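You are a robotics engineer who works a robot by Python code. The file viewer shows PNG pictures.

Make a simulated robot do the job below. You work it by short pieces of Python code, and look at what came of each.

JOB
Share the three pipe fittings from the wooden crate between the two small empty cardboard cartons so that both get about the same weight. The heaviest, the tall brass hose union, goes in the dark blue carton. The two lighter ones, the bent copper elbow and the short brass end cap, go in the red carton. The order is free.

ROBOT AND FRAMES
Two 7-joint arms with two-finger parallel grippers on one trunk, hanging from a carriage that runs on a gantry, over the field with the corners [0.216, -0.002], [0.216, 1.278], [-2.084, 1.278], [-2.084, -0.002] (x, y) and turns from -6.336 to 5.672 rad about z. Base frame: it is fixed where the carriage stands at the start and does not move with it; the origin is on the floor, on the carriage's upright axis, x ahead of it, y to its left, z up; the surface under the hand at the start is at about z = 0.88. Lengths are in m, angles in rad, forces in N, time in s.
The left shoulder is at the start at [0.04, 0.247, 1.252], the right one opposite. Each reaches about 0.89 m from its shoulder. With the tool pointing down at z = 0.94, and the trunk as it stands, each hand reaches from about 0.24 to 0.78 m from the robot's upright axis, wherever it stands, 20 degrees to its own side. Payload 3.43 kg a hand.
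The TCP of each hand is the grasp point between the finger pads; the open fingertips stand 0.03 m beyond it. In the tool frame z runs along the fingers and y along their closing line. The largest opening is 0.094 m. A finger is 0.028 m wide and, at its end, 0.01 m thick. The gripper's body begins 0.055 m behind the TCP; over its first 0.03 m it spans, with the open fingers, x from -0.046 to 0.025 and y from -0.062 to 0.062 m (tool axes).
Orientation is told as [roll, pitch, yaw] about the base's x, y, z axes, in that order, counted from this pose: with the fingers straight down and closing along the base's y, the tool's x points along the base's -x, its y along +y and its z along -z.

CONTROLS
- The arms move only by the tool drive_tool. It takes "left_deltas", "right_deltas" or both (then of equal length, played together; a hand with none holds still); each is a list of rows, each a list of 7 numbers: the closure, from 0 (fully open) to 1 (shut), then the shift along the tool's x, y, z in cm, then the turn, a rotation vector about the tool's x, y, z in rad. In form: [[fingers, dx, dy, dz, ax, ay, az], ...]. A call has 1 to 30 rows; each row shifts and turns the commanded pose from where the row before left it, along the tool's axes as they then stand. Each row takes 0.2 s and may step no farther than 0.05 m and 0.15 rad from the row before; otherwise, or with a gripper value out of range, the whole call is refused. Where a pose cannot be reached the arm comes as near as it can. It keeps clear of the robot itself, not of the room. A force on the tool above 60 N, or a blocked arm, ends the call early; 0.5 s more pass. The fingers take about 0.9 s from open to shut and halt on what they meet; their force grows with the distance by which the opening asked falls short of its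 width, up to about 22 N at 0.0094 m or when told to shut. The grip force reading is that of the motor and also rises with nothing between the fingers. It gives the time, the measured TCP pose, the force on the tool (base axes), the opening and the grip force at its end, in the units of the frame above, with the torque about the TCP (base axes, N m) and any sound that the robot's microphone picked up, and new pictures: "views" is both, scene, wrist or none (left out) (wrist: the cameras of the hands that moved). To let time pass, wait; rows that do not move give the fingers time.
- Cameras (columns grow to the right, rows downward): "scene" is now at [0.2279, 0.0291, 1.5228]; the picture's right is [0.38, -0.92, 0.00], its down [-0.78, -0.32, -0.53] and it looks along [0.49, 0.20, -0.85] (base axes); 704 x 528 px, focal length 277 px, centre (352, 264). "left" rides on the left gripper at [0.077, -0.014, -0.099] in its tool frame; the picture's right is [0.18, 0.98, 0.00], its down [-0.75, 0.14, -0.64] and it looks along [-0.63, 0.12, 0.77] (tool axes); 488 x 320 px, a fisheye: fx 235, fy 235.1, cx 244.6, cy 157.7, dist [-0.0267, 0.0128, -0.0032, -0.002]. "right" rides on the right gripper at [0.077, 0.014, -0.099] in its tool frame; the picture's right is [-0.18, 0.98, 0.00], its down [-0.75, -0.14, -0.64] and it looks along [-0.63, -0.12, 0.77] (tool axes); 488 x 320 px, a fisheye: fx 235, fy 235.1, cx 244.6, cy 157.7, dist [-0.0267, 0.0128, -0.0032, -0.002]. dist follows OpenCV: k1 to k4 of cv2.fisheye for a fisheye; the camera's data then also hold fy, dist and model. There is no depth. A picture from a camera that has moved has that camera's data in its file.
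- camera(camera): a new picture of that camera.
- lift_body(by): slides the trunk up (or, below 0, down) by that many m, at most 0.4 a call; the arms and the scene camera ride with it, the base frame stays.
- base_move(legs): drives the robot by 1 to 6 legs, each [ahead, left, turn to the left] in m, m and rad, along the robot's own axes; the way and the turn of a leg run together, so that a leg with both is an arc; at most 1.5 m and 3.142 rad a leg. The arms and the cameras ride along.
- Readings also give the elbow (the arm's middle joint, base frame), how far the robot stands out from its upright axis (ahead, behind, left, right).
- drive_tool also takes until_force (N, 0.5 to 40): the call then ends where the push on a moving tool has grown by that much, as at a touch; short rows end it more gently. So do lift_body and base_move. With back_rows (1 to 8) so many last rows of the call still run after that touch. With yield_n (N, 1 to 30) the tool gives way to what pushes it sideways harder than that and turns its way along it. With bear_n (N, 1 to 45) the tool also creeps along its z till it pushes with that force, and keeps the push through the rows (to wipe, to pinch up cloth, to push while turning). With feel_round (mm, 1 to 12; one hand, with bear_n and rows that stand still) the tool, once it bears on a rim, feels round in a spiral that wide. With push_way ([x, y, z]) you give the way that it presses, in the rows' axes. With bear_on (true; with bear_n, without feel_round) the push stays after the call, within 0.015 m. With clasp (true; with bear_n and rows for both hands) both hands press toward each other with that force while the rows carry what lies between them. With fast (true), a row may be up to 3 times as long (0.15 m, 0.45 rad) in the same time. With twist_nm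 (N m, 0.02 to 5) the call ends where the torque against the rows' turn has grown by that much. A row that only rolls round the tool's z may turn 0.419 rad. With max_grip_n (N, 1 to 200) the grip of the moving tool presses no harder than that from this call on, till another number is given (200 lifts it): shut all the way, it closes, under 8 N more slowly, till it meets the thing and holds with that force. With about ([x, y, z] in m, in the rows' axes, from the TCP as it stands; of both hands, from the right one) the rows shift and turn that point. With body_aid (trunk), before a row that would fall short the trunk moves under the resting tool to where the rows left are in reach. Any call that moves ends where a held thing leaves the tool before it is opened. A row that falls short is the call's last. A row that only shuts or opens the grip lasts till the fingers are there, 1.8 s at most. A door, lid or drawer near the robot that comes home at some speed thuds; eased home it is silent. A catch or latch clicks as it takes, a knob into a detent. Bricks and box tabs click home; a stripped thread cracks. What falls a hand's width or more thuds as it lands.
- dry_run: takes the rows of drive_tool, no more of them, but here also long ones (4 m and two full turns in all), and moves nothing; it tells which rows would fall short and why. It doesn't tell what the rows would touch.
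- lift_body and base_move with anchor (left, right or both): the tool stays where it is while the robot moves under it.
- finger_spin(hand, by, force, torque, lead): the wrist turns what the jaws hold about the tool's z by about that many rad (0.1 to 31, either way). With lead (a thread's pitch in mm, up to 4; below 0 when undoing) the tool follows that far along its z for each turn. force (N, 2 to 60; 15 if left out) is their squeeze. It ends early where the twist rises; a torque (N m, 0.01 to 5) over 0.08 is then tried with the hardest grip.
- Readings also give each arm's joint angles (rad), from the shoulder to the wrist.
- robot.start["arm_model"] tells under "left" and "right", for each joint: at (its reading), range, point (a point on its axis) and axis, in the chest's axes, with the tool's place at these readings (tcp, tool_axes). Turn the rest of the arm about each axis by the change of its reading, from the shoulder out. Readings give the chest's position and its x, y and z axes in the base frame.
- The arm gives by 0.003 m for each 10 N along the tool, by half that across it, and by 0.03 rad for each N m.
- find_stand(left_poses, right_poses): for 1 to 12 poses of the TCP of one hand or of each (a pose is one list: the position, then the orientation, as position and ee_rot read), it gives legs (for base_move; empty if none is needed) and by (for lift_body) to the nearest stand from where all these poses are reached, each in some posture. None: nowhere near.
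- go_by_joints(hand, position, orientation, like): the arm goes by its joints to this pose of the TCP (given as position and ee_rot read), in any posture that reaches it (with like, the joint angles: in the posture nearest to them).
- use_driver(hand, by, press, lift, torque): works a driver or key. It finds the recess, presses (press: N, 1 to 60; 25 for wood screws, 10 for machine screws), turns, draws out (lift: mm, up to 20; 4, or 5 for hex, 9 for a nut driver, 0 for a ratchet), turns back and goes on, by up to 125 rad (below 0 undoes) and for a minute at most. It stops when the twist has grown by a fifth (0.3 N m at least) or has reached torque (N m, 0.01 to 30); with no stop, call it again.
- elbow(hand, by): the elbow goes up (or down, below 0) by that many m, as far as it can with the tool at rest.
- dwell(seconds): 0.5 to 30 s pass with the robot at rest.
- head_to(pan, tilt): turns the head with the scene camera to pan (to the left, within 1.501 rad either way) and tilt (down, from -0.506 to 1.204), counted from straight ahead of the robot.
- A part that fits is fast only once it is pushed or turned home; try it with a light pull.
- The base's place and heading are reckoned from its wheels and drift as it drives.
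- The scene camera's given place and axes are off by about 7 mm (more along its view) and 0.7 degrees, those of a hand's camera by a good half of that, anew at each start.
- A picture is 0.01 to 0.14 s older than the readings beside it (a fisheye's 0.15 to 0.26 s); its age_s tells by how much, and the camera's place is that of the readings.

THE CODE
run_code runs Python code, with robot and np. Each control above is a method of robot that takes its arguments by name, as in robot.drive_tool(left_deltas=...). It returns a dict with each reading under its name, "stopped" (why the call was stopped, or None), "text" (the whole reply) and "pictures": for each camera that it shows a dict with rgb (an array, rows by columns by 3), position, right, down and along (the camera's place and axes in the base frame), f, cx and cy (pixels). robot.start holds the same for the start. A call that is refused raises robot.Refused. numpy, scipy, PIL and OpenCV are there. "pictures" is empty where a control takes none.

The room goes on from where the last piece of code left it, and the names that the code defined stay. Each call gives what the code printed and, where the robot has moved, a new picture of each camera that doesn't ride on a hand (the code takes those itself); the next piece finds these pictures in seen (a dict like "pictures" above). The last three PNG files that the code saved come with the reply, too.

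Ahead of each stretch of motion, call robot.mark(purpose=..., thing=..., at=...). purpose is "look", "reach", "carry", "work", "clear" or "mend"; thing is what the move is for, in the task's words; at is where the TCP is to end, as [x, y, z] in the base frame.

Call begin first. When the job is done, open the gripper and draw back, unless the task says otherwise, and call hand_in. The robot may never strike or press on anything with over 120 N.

Request:
begin()

```text
The code runs in /workdir/runs/start0.
clock: 0.0
left_position: [0.5538, 0.3228, 1.2358]
left_ee_rot: [0.0, -0.001, -0.001]
left_contact_force: [-0.2, 0.2, 0.3]
left_moment: [-0.01, -0.01, -0.01]
left_width: 0.0939
left_grip_force: 0.1
left_joint angles: [2.447, 0.452, -2.449, 1.286, -1.459, 0.836, 2.098]
left_elbow: [0.2592, 0.3782, 1.4782]
right_position: [0.5055, -0.1757, 1.305]
right_ee_rot: [0.0, 0.001, -0.001]
right_contact_force: [-0.3, 0.7, 0.5]
right_moment: [-0.01, -0.03, 0.0]
right_width: 0.094
right_grip_force: 0.1
right_joint angles: [2.59, 0.251, -2.313, 1.405, -1.459, 1.009, 2.391]
right_elbow: [0.2319, -0.3065, 1.5261]
trunk travel left (down, up): [-0.725, 0.056]
robot x, y, heading: [-0.0004, -0.0007, -0.001]
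stands out: [0.607, 0.094, 0.459, 0.39]
chest position: [0.0006, 0.0012, 1.2525]
chest axes: [[1.0, 0.0, 0.0], [0.0, 1.0, 0.0], [0.0, 0.0, 1.0]]
head pan, tilt: [0.394, 1.007]
at 0 s; pictures: scene
```

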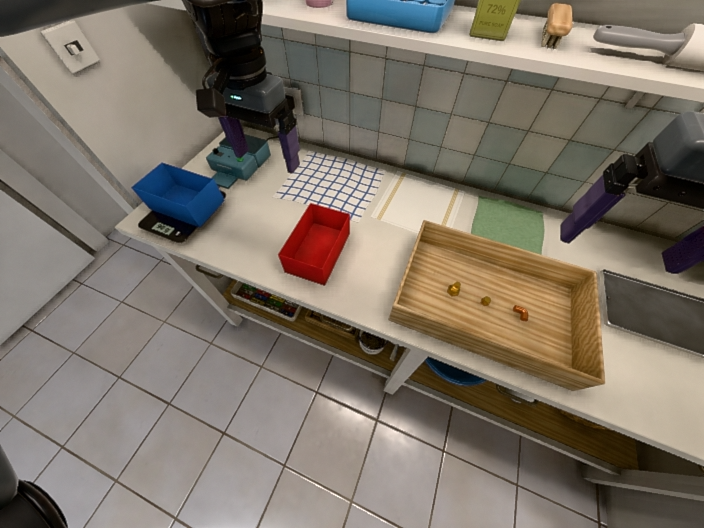

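```python
from PIL import Image
import cv2, json
print(robot.start.keys())
print(robot.start["arm_model"])
S=robot.camera(camera="scene")
p=S["pictures"]["scene"]
print({k:v for k,v in p.items() if k!='rgb'})
Image.fromarray(p['rgb']).resize((1408,1056),Image.LANCZOS).save('s.png')
L=robot.camera(camera="left")["pictures"]["left"]
R=robot.camera(camera="right")["pictures"]["right"]
for q in (L,R): print({k:v for k,v in q.items() if k!='rgb'})
Image.fromarray(L['rgb']).resize((976*3//2,640*3//2),Image.LANCZOS).save('l.png')
Image.fromarray(R['rgb']).resize((976*3//2,640*3//2),Image.LANCZOS).save('r.png')
```

```text
dict_keys(['stopped', 'text', 'clock', 'left_position', 'left_ee_rot', 'left_contact_force', 'left_moment', 'left_width', 'left_grip_force', 'left_joint angles', 'left_elbow', 'right_position', 'right_ee_rot', 'right_contact_force', 'right_moment', 'right_width', 'right_grip_force', 'right_joint angles', 'right_elbow', 'trunk travel left (down, up)', 'robot x, y, heading', 'stands out', 'chest position', 'chest axes', 'head pan, tilt', 'pictures', 'arm_model'])
{'left': {'at': [2.44625, 0.45152, -2.44922, 1.28648, -1.45979, 0.83531, 2.09789], 'range': [[-1.15192, 2.96706], [-0.40143, 2.56563], [-2.56563, 2.56563], [0.03491, 2.51327], [-1.46608, 1.46608], [-2.00713, 2.00713], [-3.00197, 3.00197]], 'point': [[0.04, 0.1732, 0.0], [0.04, 0.2462, 0.0], [0.0986, 0.2905, 0.0702], [0.2594, 0.376, 0.2254], [0.5247, 0.2727, 0.2276], [0.5539, 0.3228, 0.1751], [0.5539, 0.3228, 0.1201]], 'axis': [[0.0, -1.0, 0.0], [-0.7679, 0.0, 0.6406], [-0.5764, -0.4363, -0.6909], [0.2751, 0.6926, -0.6668], [-0.3375, -0.5799, -0.7415], [-0.8642, 0.5031, -0.0001], [-0.0001, 0.0001, 1.0]], 'slides': [False, False, False, False, False, False, False], 'tcp': [0.5539, 0.3228, -0.0149], 'tool_axes':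 [[-1.0, 0.0002, -0.0001], [0.0002, 1.0, -0.0001], [0.0001, -0.0001, -1.0]]}, 'right': {'at': [2.59042, 0.25133, -2.31308, 1.40482, -1.45997, 1.00932, 2.39075], 'range': [[-1.15192, 2.96706], [-0.40143, 2.56563], [-2.56563, 2.56563], [0.03491, 2.51327], [-1.46608, 1.46608], [-2.00713, 2.00713], [-3.00197, 3.00197]], 'point': [[0.04, -0.1732, 0.0], [0.04, -0.2462, 0.0], [0.0916, -0.2715, 0.0839], [0.2329, -0.3081, 0.2734], [0.4563, -0.1319, 0.2832], [0.5047, -0.177, 0.2416], [0.5047, -0.177, 0.1866]], 'axis': [[0.0, -1.0, 0.0], [0.8519, 0.0, -0.5237], [0.5073, -0.2487, 0.8251], [-0.5397, 0.6548, 0.5292], [0.3893, -0.3633, 0.8465], [0.6822, 0.7312, 0.0001], [0.0001, 0.0, -1.0]], 'slides': [False, False, False, False, False, False, False], 'tcp': [0.5047, -0.177, 0.0516], 'tool_axes': [[-1.0, -0.0001, -0.0001], [-0.0001, 1.0, 0.0], [0.0001, 0.0, -1.0]]}}
{'position': array([0.2279, 0.0291, 1.5228]), 'right': array([ 0.3837, -0.9235,  0.    ]), 'down': array([-0.7808, -0.3245, -0.5339]), 'along': array([ 0.493 ,  0.2049, -0.8456]), 'f': 276.9, 'cx': 352.0, 'cy': 264.0, 'age_s': 0.088}
{'position': array([0.4776, 0.3096, 1.3378]), 'right': array([-1.842e-01,  9.829e-01, -4.000e-04]), 'down': array([0.7534, 0.1414, 0.6421]), 'along': array([ 0.6312,  0.118 , -0.7666]), 'f': 235.0, 'cx': 244.6, 'cy': 157.7, 'fy': 235.1, 'dist': array([-0.0267,  0.0128, -0.0032, -0.002 ]), 'model': 'fisheye', 'age_s': 0.182}
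{'position': array([ 0.4271, -0.1611,  1.4036]), 'right': array([ 0.1846,  0.9828, -0.0016]), 'down': array([ 0.7536, -0.1406,  0.6421]), 'along': array([ 0.6309, -0.1197, -0.7666]), 'f': 235.0, 'cx': 244.6, 'cy': 157.7, 'fy': 235.1, 'dist': array([-0.0267,  0.0128, -0.0032, -0.002 ]), 'model': 'fisheye', 'age_s': 0.168}
at 0 s; pictures: s.png, l.png, r.png
```

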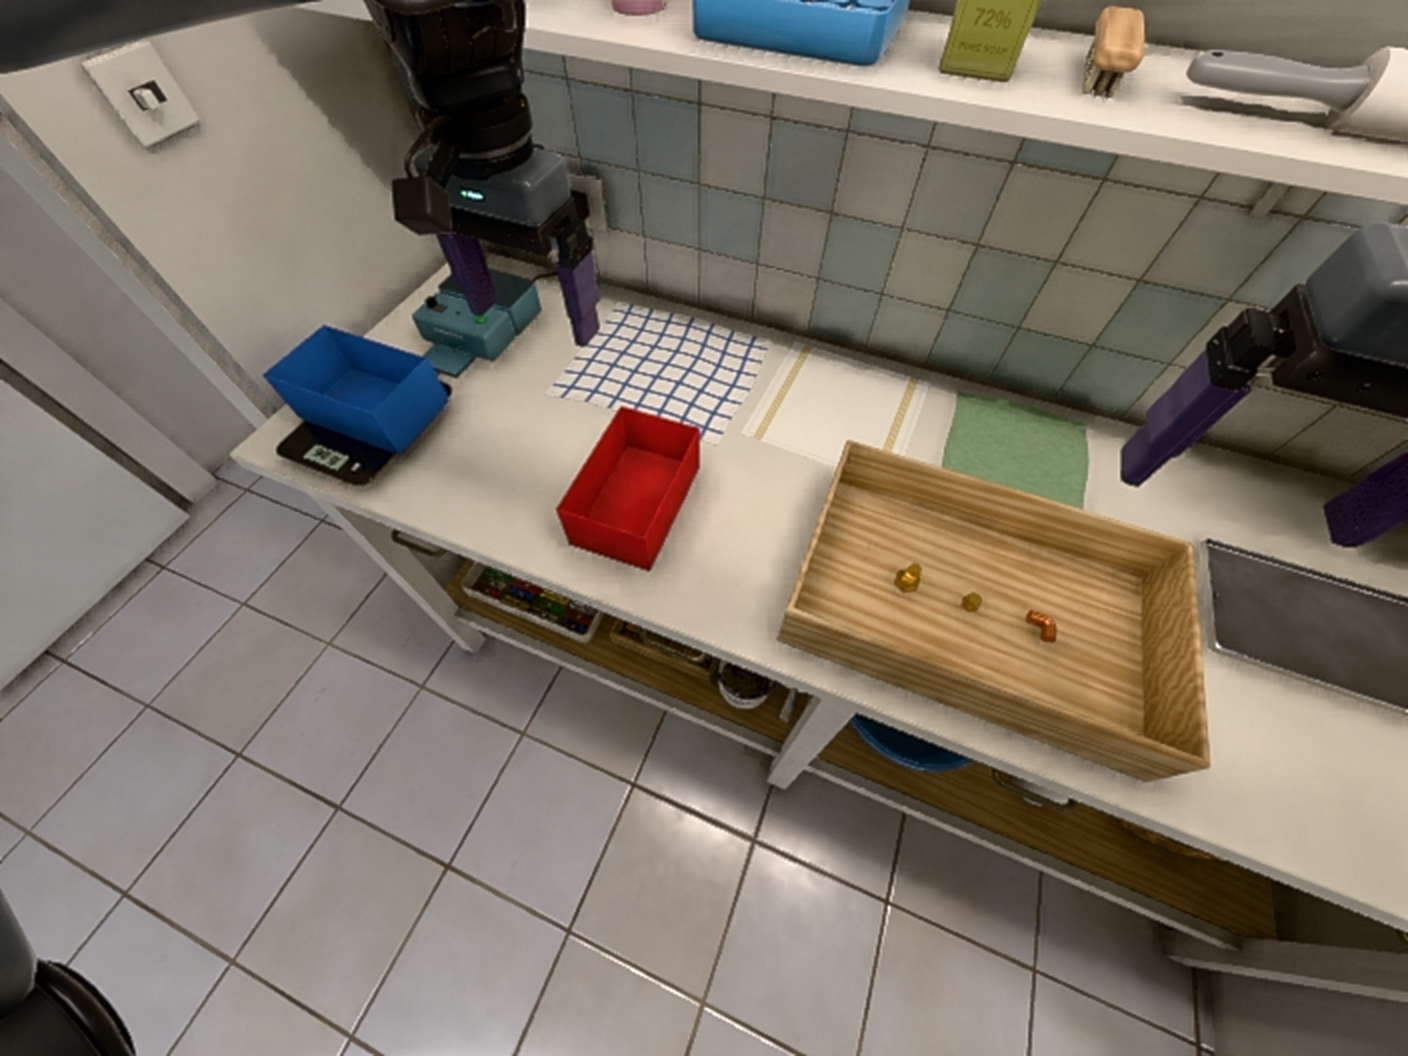

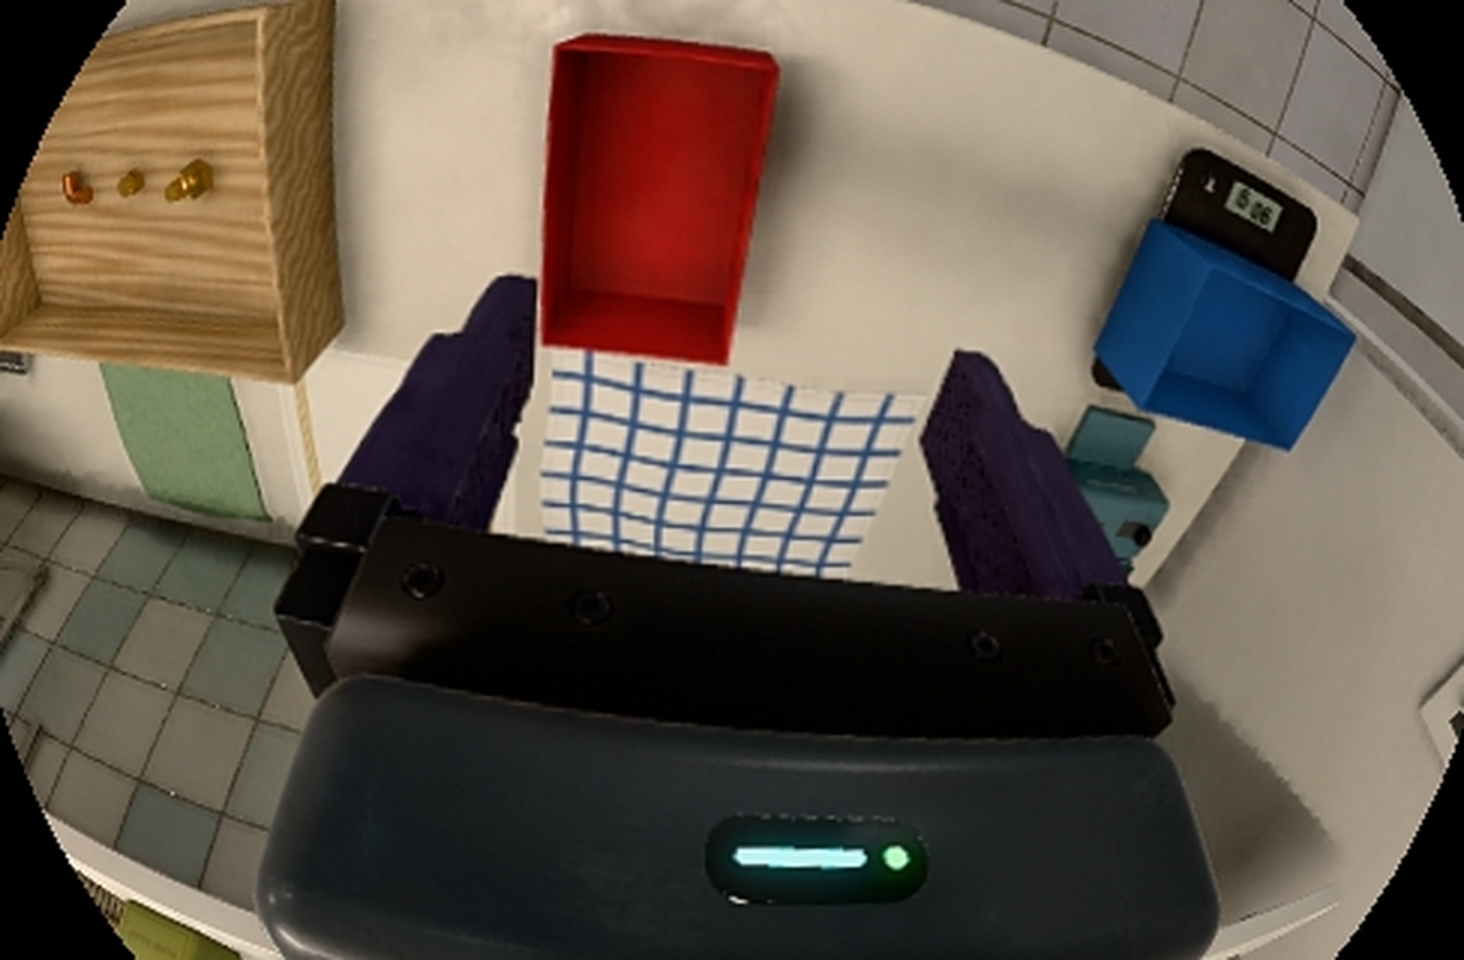

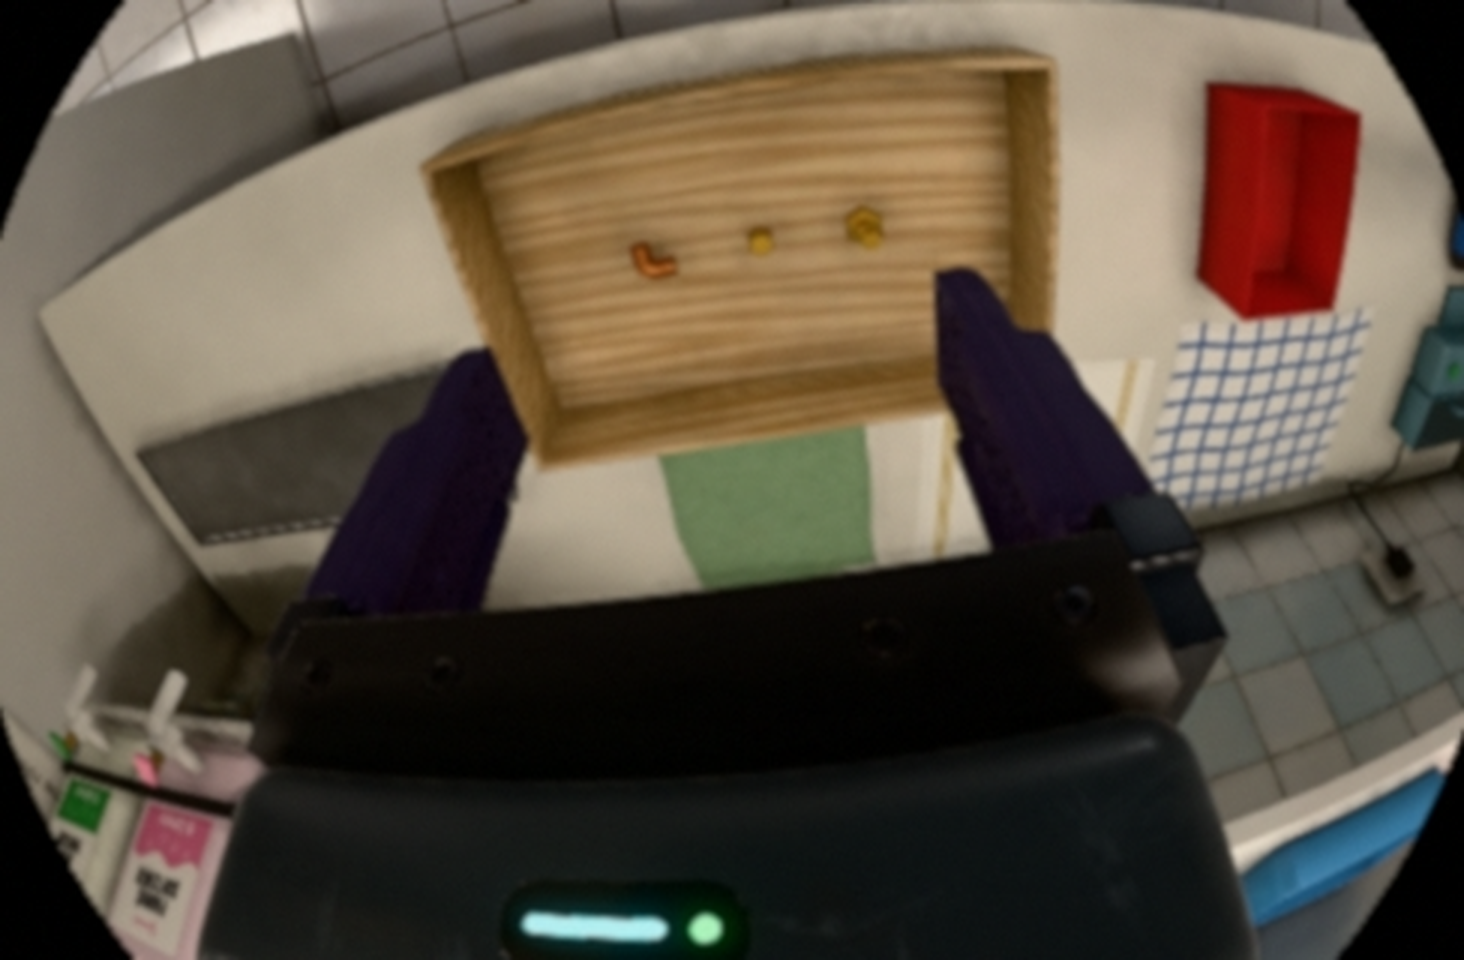

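```python
S0,L0,R0=p,L,R
def ray(c,u,v):
    if c.get('model')=='fisheye':
        K=np.array([[c['f'],0,c['cx']],[0,c['fy'],c['cy']],[0,0,1.]])
        x,y=cv2.fisheye.undistortPoints(np.array([[[u,v]]],float),K,np.array(c['dist'],float))[0,0]
    else:
        x,y=(u-c['cx'])/c['f'],(v-c['cy'])/c['f']
    d=x*np.array(c['right'])+y*np.array(c['down'])+np.array(c['along'])
    return np.array(c['position']),d/np.linalg.norm(d)
def proj(c,P):
    d=np.array(P)-c['position']; x,y,z=d@c['right'],d@c['down'],d@c['along']
    if c.get('model')=='fisheye':
        r=np.hypot(x,y); th=np.arctan2(r,z); k=c['dist']
        td=th*(1+k[0]*th**2+k[1]*th**4+k[2]*th**6+k[3]*th**8)
        return np.array([c['cx']+c['f']*td*x/r,c['cy']+c['fy']*td*y/r])
    return np.array([c['cx']+c['f']*x/z,c['cy']+c['f']*y/z])
def onz(c,u,v,z):
    o,d=ray(c,u,v); return o+d*(z-o[2])/d[2]
def tri(obs):
    A=np.zeros((3,3));b=np.zeros(3);rs=[ray(*o) for o in obs]
    for o,d in rs:
        M=np.eye(3)-np.outer(d,d);A+=M;b+=M@o
    P=np.linalg.solve(A,b)
    return P,[round(float(np.linalg.norm(np.cross(P-o,d))),4) for o,d in rs]
from PIL import ImageDraw
def crop(c,box,s,name,pts=None,grid=10):
    im=Image.fromarray(c['rgb']).crop(box).resize(((box[2]-box[0])*s,(box[3]-box[1])*s),Image.BICUBIC)
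    d=ImageDraw.Draw(im)
    for u in range((box[0]//grid+1)*grid,box[2],grid):
        x=(u+.5-box[0])*s; d.line([(x,0),(x,8)],fill='cyan'); d.text((x+2,8),str(u),fill='cyan')
    for v in range((box[1]//grid+1)*grid,box[3],grid):
        y=(v+.5-box[1])*s; d.line([(0,y),(8,y)],fill='cyan'); d.text((10,y-5),str(v),fill='cyan')
    for P in (pts or []):
        u,v=proj(c,P); x=(u+.5-box[0])*s;y=(v+.5-box[1])*s
        d.ellipse([x-2,y-2,x+2,y+2],fill='lime')
    im.save(name)
crop(S0,(430,260,550,340),11,'a.png')
crop(L0,(10,30,100,90),14,'b.png')
crop(R0,(195,55,310,110),12,'c.png')
```

```text
at 0 s; pictures: a.png, b.png, c.png
```

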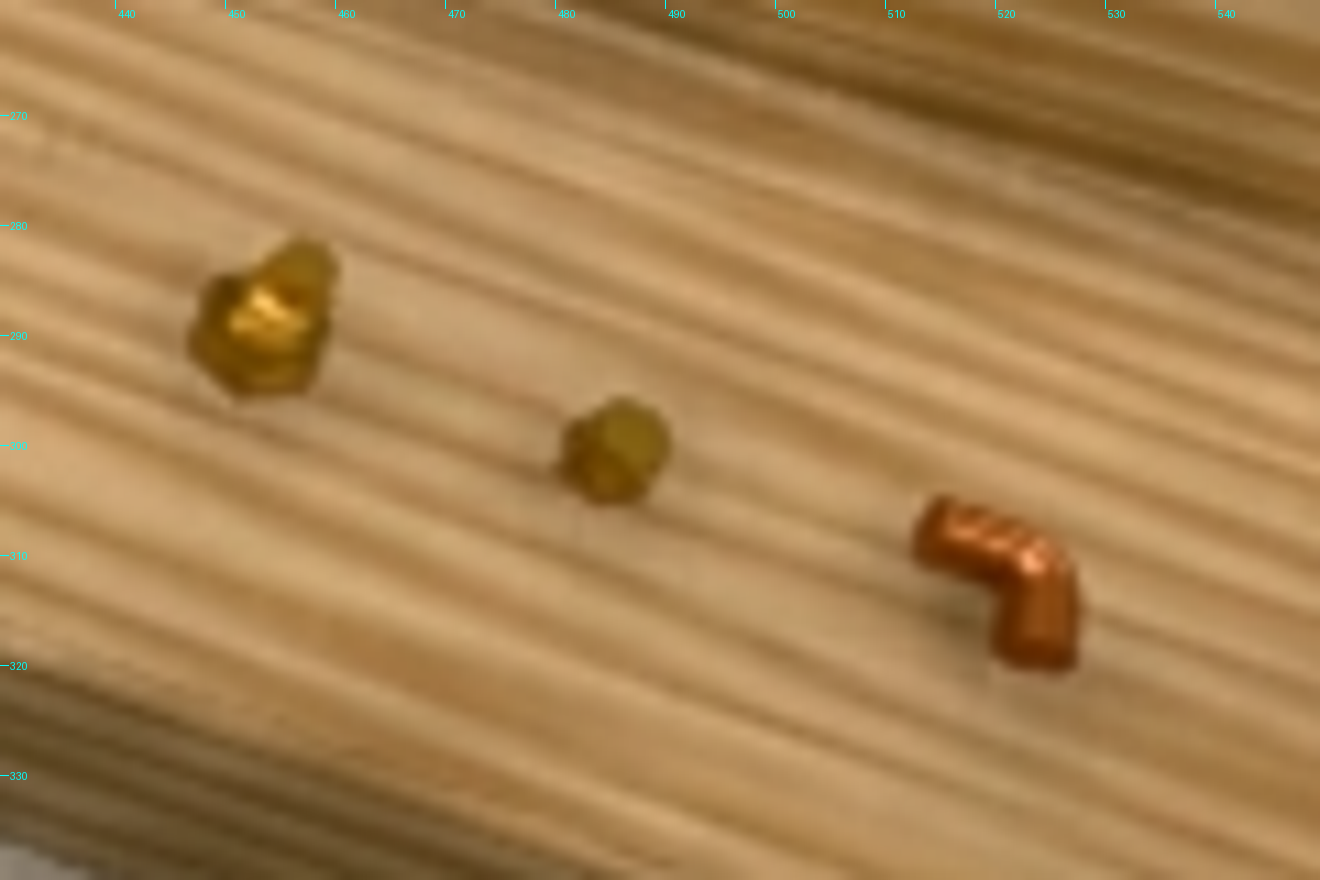

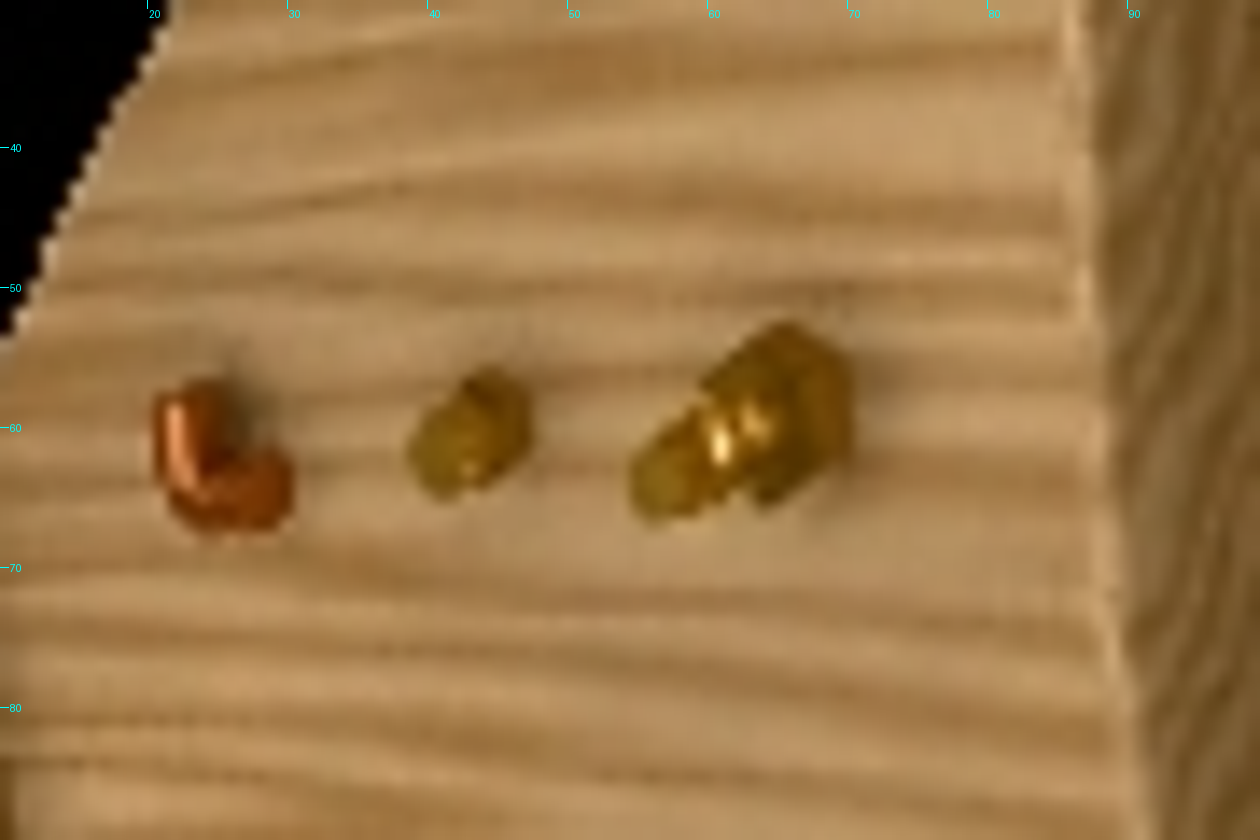

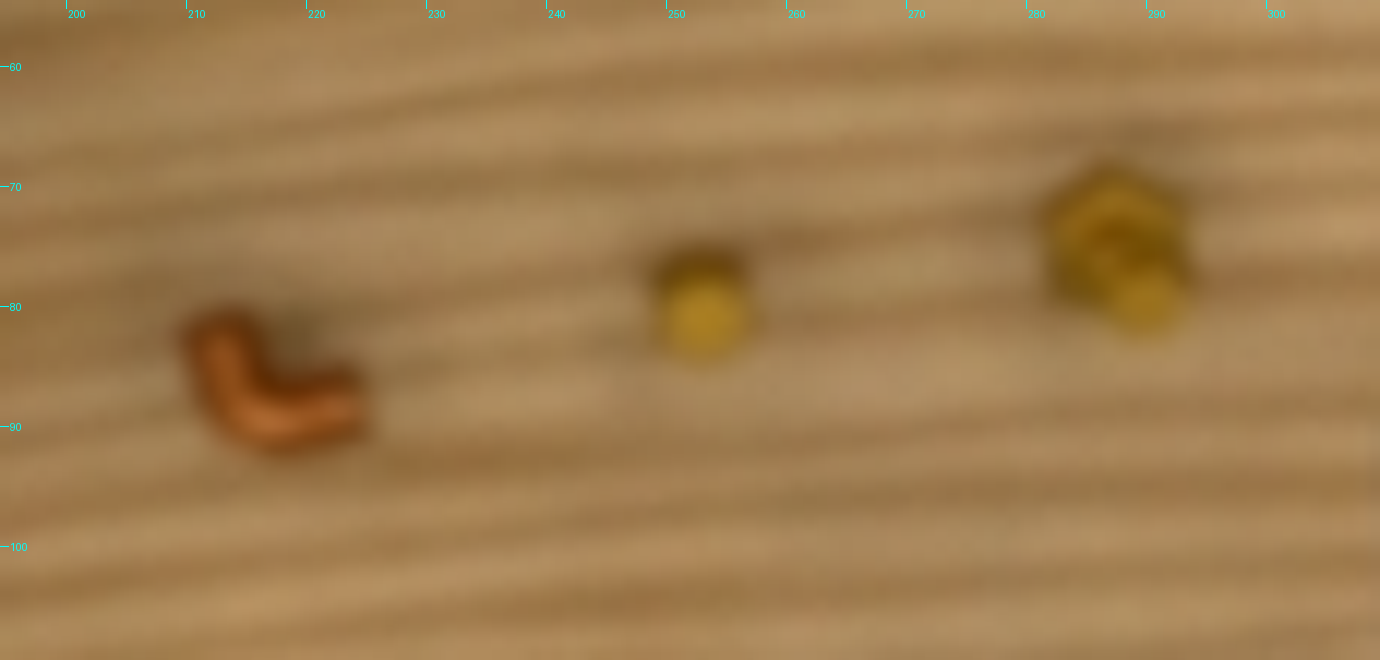

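```python
np.set_printoptions(precision=4,suppress=True)
def T3(name,s=None,l=None,r=None):
    obs=[(c,*x) for c,x in ((S0,s),(L0,l),(R0,r)) if x is not None]
    print(name,*tri(obs), ('LR',*tri(obs[1:])) if len(obs)==3 else '')
T3('union top',(457.2,284),(57,64),(290,79.5))
T3('cap top',(486.8,299.3),(41.3,62),(253.3,81))
T3('elbow bend',(523.3,310.8),(23.6,64.2),(215.5,89))
T3('elbow end a',(513.7,307.3),(29,64.3),(225,88))
T3('elbow end b',(523.7,320),(23,57.3),(212.6,80.7))
# crate rim corners
T3('crate far left',(424.5,221),(97.5,127),None)
T3('crate near left',(394,305),None,(351,20))
T3('crate near right',(604,383),None,(141,55))
T3('crate far right',(597,271),None,(180,156))
crop(S0,(120,150,370,300),6,'a.png')
crop(L0,(165,0,470,165),5,'b.png')
crop(R0,(385,15,488,120),8,'c.png')
```

```text
union top [ 0.6289 -0.0929  0.9143] [0.0054, 0.0033, 0.0046] ('LR', array([ 0.6293, -0.0967,  0.9132]), [0.0025, 0.0025])
cap top [ 0.629  -0.1746  0.8918] [0.0059, 0.0036, 0.0052] ('LR', array([ 0.6295, -0.179 ,  0.8903]), [0.0029, 0.0029])
elbow bend [ 0.6342 -0.265   0.886 ] [0.0072, 0.0024, 0.0064] ('LR', array([ 0.6348, -0.2716,  0.8826]), [0.0023, 0.0023])
elbow end a [ 0.6375 -0.2434  0.8821] [0.0066, 0.0023, 0.0058] ('LR', array([ 0.6381, -0.2491,  0.8792]), [0.002, 0.002])
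elbow end b [ 0.614  -0.269   0.8807] [0.0058, 0.0035, 0.0055] ('LR', array([ 0.6145, -0.2741,  0.8786]), [0.0031, 0.0031])
crate far left [0.7571 0.0386 0.9621] [0.0027, 0.0027] 
crate near left [0.4949 0.0382 0.9518] [0.0022, 0.0022] 
crate near right [ 0.491  -0.3807  0.9609] [0.0046, 0.0046] 
crate far right [ 0.7817 -0.4001  0.9326] [0.0053, 0.0053]
at 0 s; pictures: a.png, b.png, c.png
```

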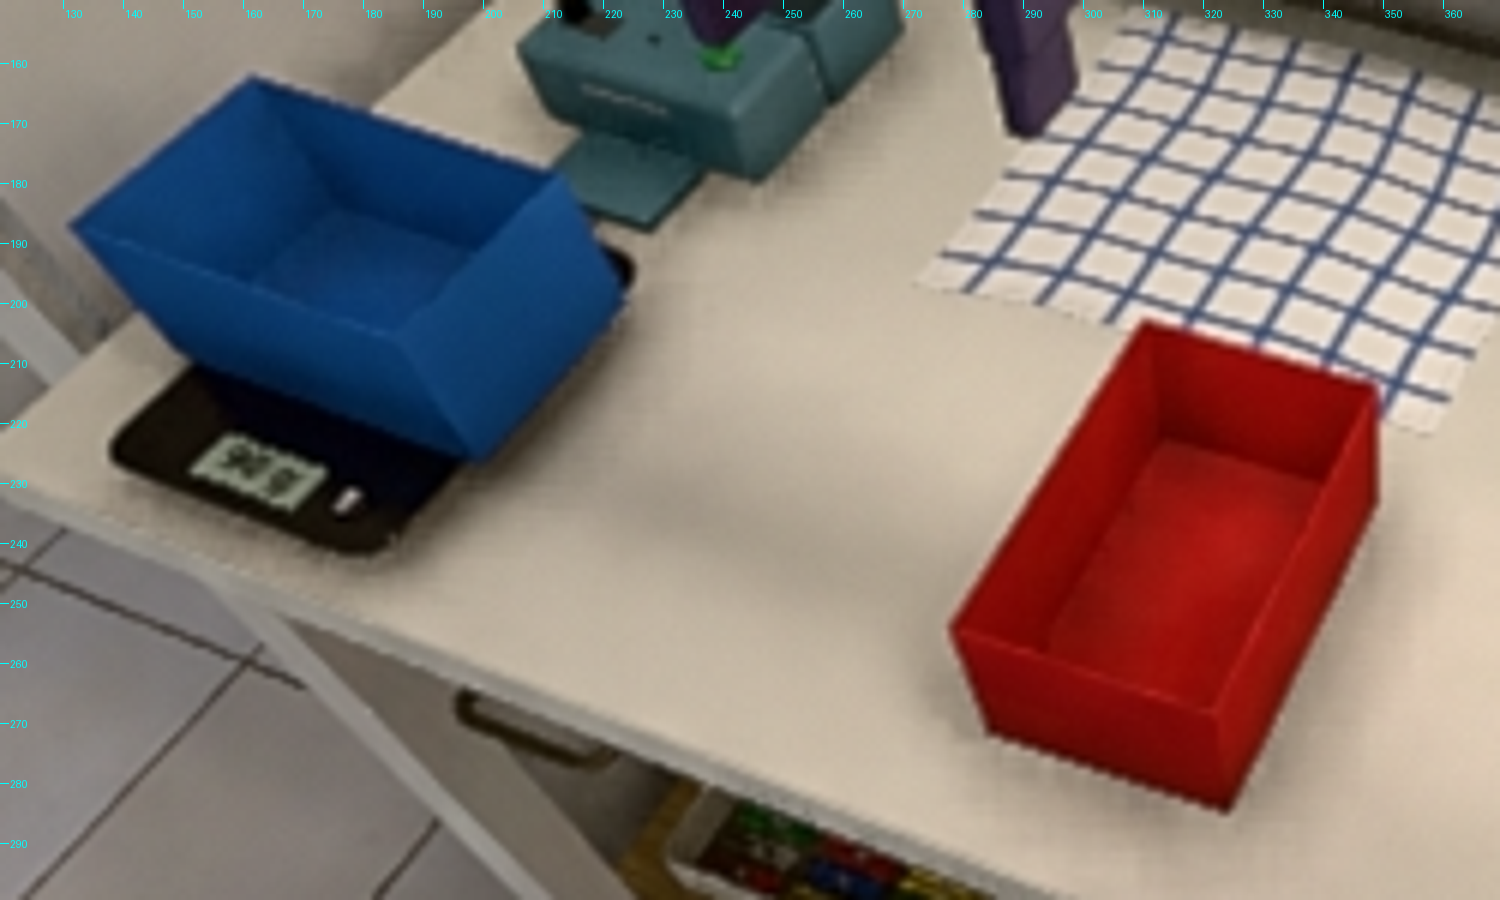

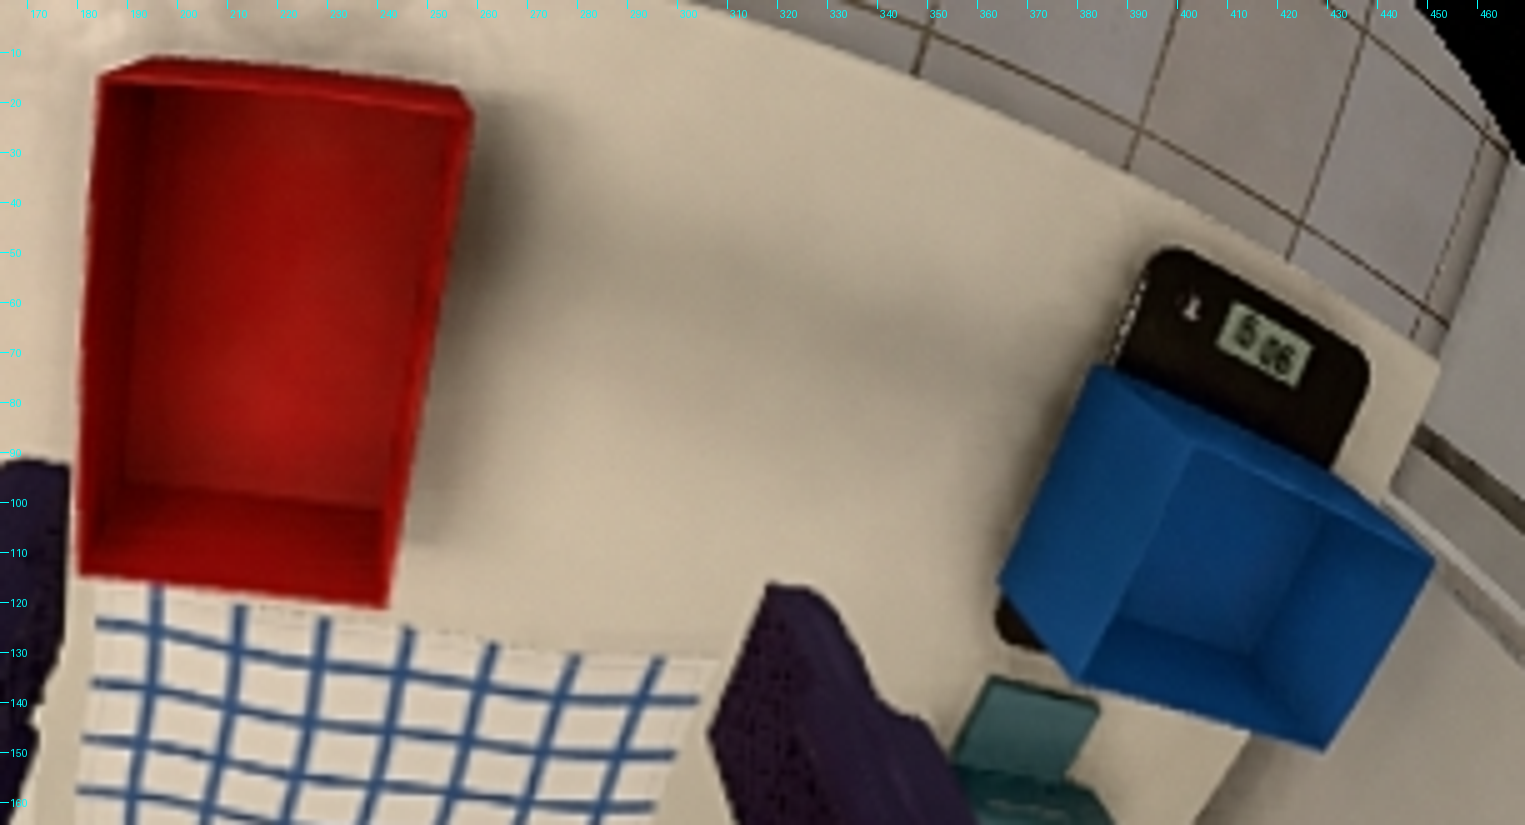

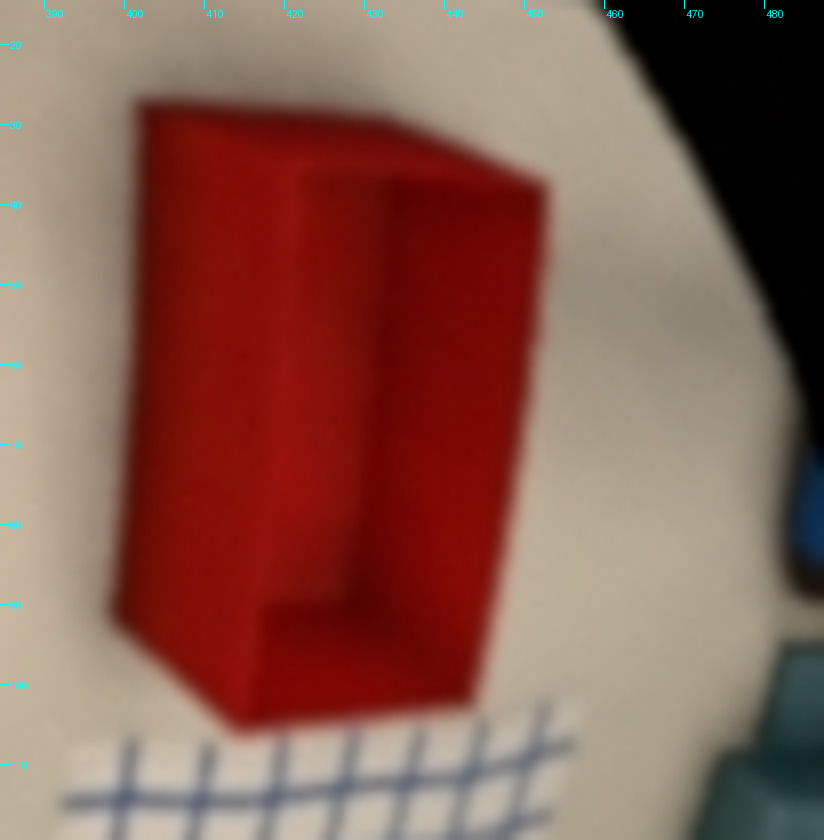

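```python
T3('red rim near-left',(277.7,254),(259,22),(453,37.3))
T3('red rim near-right',(322.3,268),(184.5,14.7),(421,35.3))
T3('red rim far-right',(349,213.7),(180.3,114.5),(414,106))
T3('red rim far-left',(310,202.7),(242.3,121),(443.7,102.8))
T3('red bot near-right',(324,284.7),(194,11),(401.5,27))
T3('red bot near-left',(284,271.5),(256.5,17),(433,29))
T3('blue rim near-left',(131,187),(451.5,112))
T3('blue rim near-right',(185.7,206),(402.5,88.5))
T3('blue rim far-right',(212,178),(380.5,135.7))
T3('blue rim far-left',(161.5,162),(429.5,149.5))
T3('blue bot near-right',(199,226.7),(383.7,72.3))
T3('blue bot far-right',(224,199),(364.3,115.7))
T3('table corner near-left',(115.5,227.5),(452.5,72))
# shelf edge
for u,v in ((270,12),(450,43),(680,80)):
    print([onz(S0,u,v,z) for z in (1.25,1.3,1.35)])
print(robot.find_stand(left_poses=[[0.63,-0.095,0.92,0,0,0],[0.63,-0.27,0.91,0,0,0.0],[0.6,0.27,0.93,0,0,0],[0.6,0.7,0.95,0,0,0]])['text'])
print(robot.find_stand(left_poses=[[0.63,-0.095,0.92,0,0,0],[0.6,0.7,0.95,0,0,0]],right_poses=[[0.63,-0.27,0.91,0,0,0.0],[0.6,0.27,0.93,0,0,0]])['text'])
```

```text
red rim near-left [0.5153 0.3427 0.9543] [0.0053, 0.0033, 0.003] ('LR', array([0.5157, 0.34  , 0.953 ]), [0.0014, 0.0014])
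red rim near-right [0.5206 0.2236 0.955 ] [0.0044, 0.0023, 0.003] ('LR', array([0.5208, 0.2211, 0.9535]), [0.0009, 0.0009])
red rim far-right [0.7078 0.2313 0.9544] [0.0057, 0.0036, 0.0034] ('LR', array([0.7089, 0.2282, 0.9537]), [0.0015, 0.0015])
red rim far-left [0.7053 0.3507 0.9519] [0.0052, 0.0031, 0.0025] ('LR', array([0.706 , 0.3479, 0.9515]), [0.0006, 0.0006])
red bot near-right [0.5194 0.2237 0.8724] [0.0066, 0.0042, 0.0037] ('LR', array([0.5201, 0.22  , 0.8713]), [0.0018, 0.0018])
red bot near-left [0.5151 0.3433 0.8696] [0.0064, 0.0039, 0.0032] ('LR', array([0.5157, 0.3399, 0.8686]), [0.0009, 0.0009])
blue rim near-left [0.5515 0.8503 0.9604] [0.0065, 0.0065] 
blue rim near-right [0.548  0.6412 0.9729] [0.0061, 0.0061] 
blue rim far-right [0.6533 0.6277 0.9909] [0.0053, 0.0053] 
blue rim far-left [0.6721 0.8488 0.9614] [0.0061, 0.0061] 
blue bot near-right [0.5447 0.6401 0.8923] [0.0065, 0.0065] 
blue bot far-right [0.6521 0.6219 0.9144] [0.0055, 0.0055] 
table corner near-left [0.4579 0.9085 0.8565] [0.007, 0.007] 
[array([1.0545, 0.6159, 1.25  ]), array([0.903 , 0.5083, 1.3   ]), array([0.7515, 0.4008, 1.35  ])]
[array([1.0421, 0.1182, 1.25  ]), array([0.8929, 0.1019, 1.3   ]), array([0.7436, 0.0856, 1.35  ])]
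[array([ 1.0429, -0.3452,  1.25  ]), array([ 0.8935, -0.2766,  1.3   ]), array([ 0.7441, -0.208 ,  1.35  ])]
legs: [[0.2156, 0.0, 0.0], [0.0, 0.0, -0.262]]
by: -0.1
legs: [[0.2156, 0.075, 0.0]]
by: -0.1
at 0 s; pictures: scene
```

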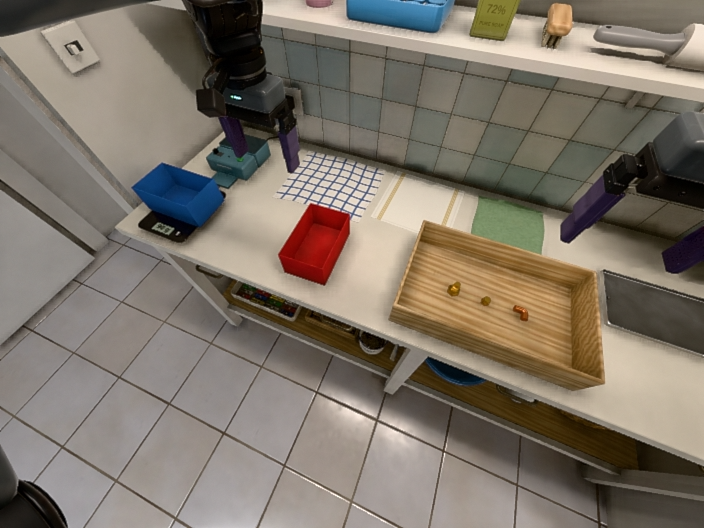

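```python
crop(R0,(380,190,488,320),8,'a.png')
crop(L0,(0,240,120,320),10,'b.png')
crop(S0,(250,0,704,130),3,'c.png',grid=20)
from scipy.spatial.transform import Rotation as Ro
from scipy.optimize import least_squares
AM=robot.start['arm_model']
def fk(h,q):
    m=AM[h]; Rm=np.eye(3); t=np.zeros(3); pts=[]
    for i in range(7):
        a=np.array(m['axis'][i]);p_=np.array(m['point'][i])
        pts.append(Rm@p_+t)
        Ri=Ro.from_rotvec(a/np.linalg.norm(a)*(q[i]-m['at'][i])).as_matrix()
        t=t+Rm@(p_-Ri@p_); Rm=Rm@Ri
    return Rm@np.array(m['tcp'])+t, Rm@np.array(m['tool_axes']).T, np.array(pts)
RD=np.diag([-1.,1,-1])
def Rof(rpy): return Ro.from_euler('xyz',rpy).as_matrix()@RD
def ik(h,P,rpy,chest,q0=None):
    m=AM[h]; q0=np.array(m['at'] if q0 is None else q0); lo,hi=np.array(m['range']).T
    Rt=Rof(rpy); P=np.array(P)-chest
    def f(q):
        p_,R_,_=fk(h,q)
        return np.r_[(p_-P)*10,Ro.from_matrix(R_@Rt.T).as_rotvec()*2,(q-q0)*0.01]
    s=least_squares(f,np.clip(q0,lo+.011,hi-.011),bounds=(lo+.01,hi-.01))
    p_,R_,pts=fk(h,s.x)
    return s.x,np.linalg.norm(p_-P),np.linalg.norm(s.fun[3:6])/2,pts[3]+chest
for chest in ([0.15,0.05,1.2525],[0.2,0.06,1.2525],[0.15,0.06,1.15],[0.2,0.06,1.15]):
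    print(chest)
    for h,P,yaw in (('left',[.63,-.095,.91],0),('left',[.63,-.095,1.04],0),('left',[.605,.735,1.06],0),('left',[.605,.735,.93],0),
        ('right',[.63,-.265,.91],0),('right',[.63,-.265,1.04],0),('right',[.64,.285,1.04],.8),('right',[.64,.285,.91],.8)):
        q,e,er,el=ik(h,P,[0,0,yaw],np.array(chest))
        print('  ',h,P,np.round(q,2),round(e,4),round(er,3),np.round(el,2))
```

```text
[0.15, 0.05, 1.2525]
   left [0.63, -0.095, 0.91] [ 1.67 -0.37 -2.07  0.99 -1.16  0.36  2.99] 0.0 0.0 [0.5  0.15 1.27]
   left [0.63, -0.095, 1.04] [ 1.92 -0.33 -1.94  1.08 -1.29  0.52  2.99] 0.0 0.0 [0.49 0.16 1.35]
   left [0.605, 0.735, 1.06] [ 2.19  1.04 -2.56  0.89 -1.43  0.5   1.31] 0.0 0.0 [0.36 0.58 1.34]
   left [0.605, 0.735, 0.93] [ 1.92  1.07 -2.56  0.95 -1.08  0.51  1.5 ] 0.0 0.0 [0.37 0.59 1.29]
   right [0.63, -0.265, 0.91] [ 2.02  0.71 -2.52  1.8  -0.88  0.2   2.56] 0.0 0.0 [ 0.44 -0.4   1.35]
   right [0.63, -0.265, 1.04] [ 2.32  0.74 -2.48  1.87 -1.08  0.4   2.55] 0.0 0.0 [ 0.4  -0.41  1.41]
   right [0.64, 0.285, 1.04] [ 1.81 -0.39 -1.77  0.94 -1.29  0.32  2.16] 0.0253 0.167 [ 0.48 -0.04  1.32]
   right [0.64, 0.285, 0.91] [ 1.41 -0.39 -1.61  0.8  -1.31 -0.13  1.94] 0.0274 0.178 [ 0.49 -0.04  1.2 ]
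[0.2, 0.06, 1.2525]
   left [0.63, -0.095, 0.91] [ 1.52 -0.31 -1.77  1.11 -1.38  0.04  2.99] 0.0 0.0 [0.55 0.17 1.23]
   left [0.63, -0.095, 1.04] [ 1.83 -0.31 -1.74  1.15 -1.46  0.35  2.99] 0.0057 0.045 [0.54 0.17 1.33]
   left [0.605, 0.735, 1.06] [ 2.39  1.25 -2.56  1.15 -1.46  0.29  1.38] 0.017 0.038 [0.34 0.62 1.33]
   left [0.605, 0.735, 0.93] [ 2.1   1.28 -2.56  1.2  -1.18  0.31  1.48] 0.0 0.0 [0.35 0.63 1.29]
   right [0.63, -0.265, 0.91] [ 2.08  0.83 -2.56  1.97 -0.9   0.1   2.58] 0.0 0.0 [ 0.46 -0.42  1.35]
   right [0.63, -0.265, 1.04] [ 2.42  0.86 -2.53  2.06 -1.11  0.34  2.59] 0.0 0.0 [ 0.41 -0.43  1.41]
   right [0.64, 0.285, 1.04] [ 1.8  -0.39 -1.71  1.05 -1.38  0.28  2.24] 0.0152 0.102 [ 0.53 -0.03  1.32]
   right [0.64, 0.285, 0.91] [ 1.4  -0.39 -1.6   0.92 -1.39 -0.15  2.06] 0.0169 0.112 [ 0.54 -0.03  1.2 ]
[0.15, 0.06, 1.15]
   left [0.63, -0.095, 0.91] [ 1.87 -0.37 -1.97  1.03 -1.27  0.5   2.99] 0.0 0.0 [0.49 0.16 1.23]
   left [0.63, -0.095, 1.04] [ 2.19 -0.39 -2.04  1.03 -1.25  0.85  2.99] 0.0009 0.006 [0.44 0.15 1.31]
   left [0.605, 0.735, 1.06] [ 2.44  1.07 -2.56  0.99 -1.46  0.4   1.36] 0.0278 0.165 [0.32 0.6  1.27]
   left [0.605, 0.735, 0.93] [ 2.18  1.08 -2.56  0.98 -1.36  0.47  1.39] 0.0 0.0 [0.35 0.6  1.23]
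   right [0.63, -0.265, 0.91] [ 2.27  0.76 -2.51  1.86 -1.04  0.35  2.54] 0.0 0.0 [ 0.4  -0.41  1.3 ]
   right [0.63, -0.265, 1.04] [ 2.52  0.72 -2.46  1.82 -1.24  0.6   2.45] 0.0 0.0 [ 0.37 -0.4   1.35]
   right [0.64, 0.285, 1.04] [ 2.18 -0.39 -2.    1.04 -1.05  0.78  2.36] 0.0229 0.16 [ 0.45 -0.03  1.31]
   right [0.64, 0.285, 0.91] [ 1.73 -0.39 -1.74  0.91 -1.33  0.24  2.11] 0.022 0.145 [ 0.49 -0.03  1.19]
[0.2, 0.06, 1.15]
   left [0.63, -0.095, 0.91] [ 1.75 -0.31 -1.73  1.15 -1.46  0.26  2.99] 0.0051 0.039 [0.55 0.17 1.2 ]
   left [0.63, -0.095, 1.04] [ 2.11 -0.33 -1.78  1.14 -1.46  0.64  2.99] 0.0032 0.026 [0.51 0.17 1.31]
   left [0.605, 0.735, 1.06] [ 2.53  1.19 -2.56  1.08 -1.46  0.32  1.35] 0.0605 0.198 [0.34 0.61 1.25]
   left [0.605, 0.735, 0.93] [ 2.37  1.27 -2.56  1.18 -1.46  0.28  1.39] 0.0021 0.004 [0.34 0.62 1.22]
   right [0.63, -0.265, 0.91] [ 2.35  0.86 -2.54  2.05 -1.07  0.28  2.6 ] 0.0 0.0 [ 0.43 -0.43  1.3 ]
   right [0.63, -0.265, 1.04] [ 2.62  0.83 -2.47  2.01 -1.28  0.56  2.53] 0.0 0.0 [ 0.38 -0.42  1.35]
   right [0.64, 0.285, 1.04] [ 2.18 -0.39 -1.88  1.12 -1.17  0.72  2.39] 0.016 0.111 [ 0.49 -0.03  1.32]
   right [0.64, 0.285, 0.91] [ 1.72 -0.39 -1.68  1.03 -1.39  0.19  2.22] 0.0153 0.102 [ 0.54 -0.03  1.19]
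at 0 s; pictures: a.png, b.png, c.png
```

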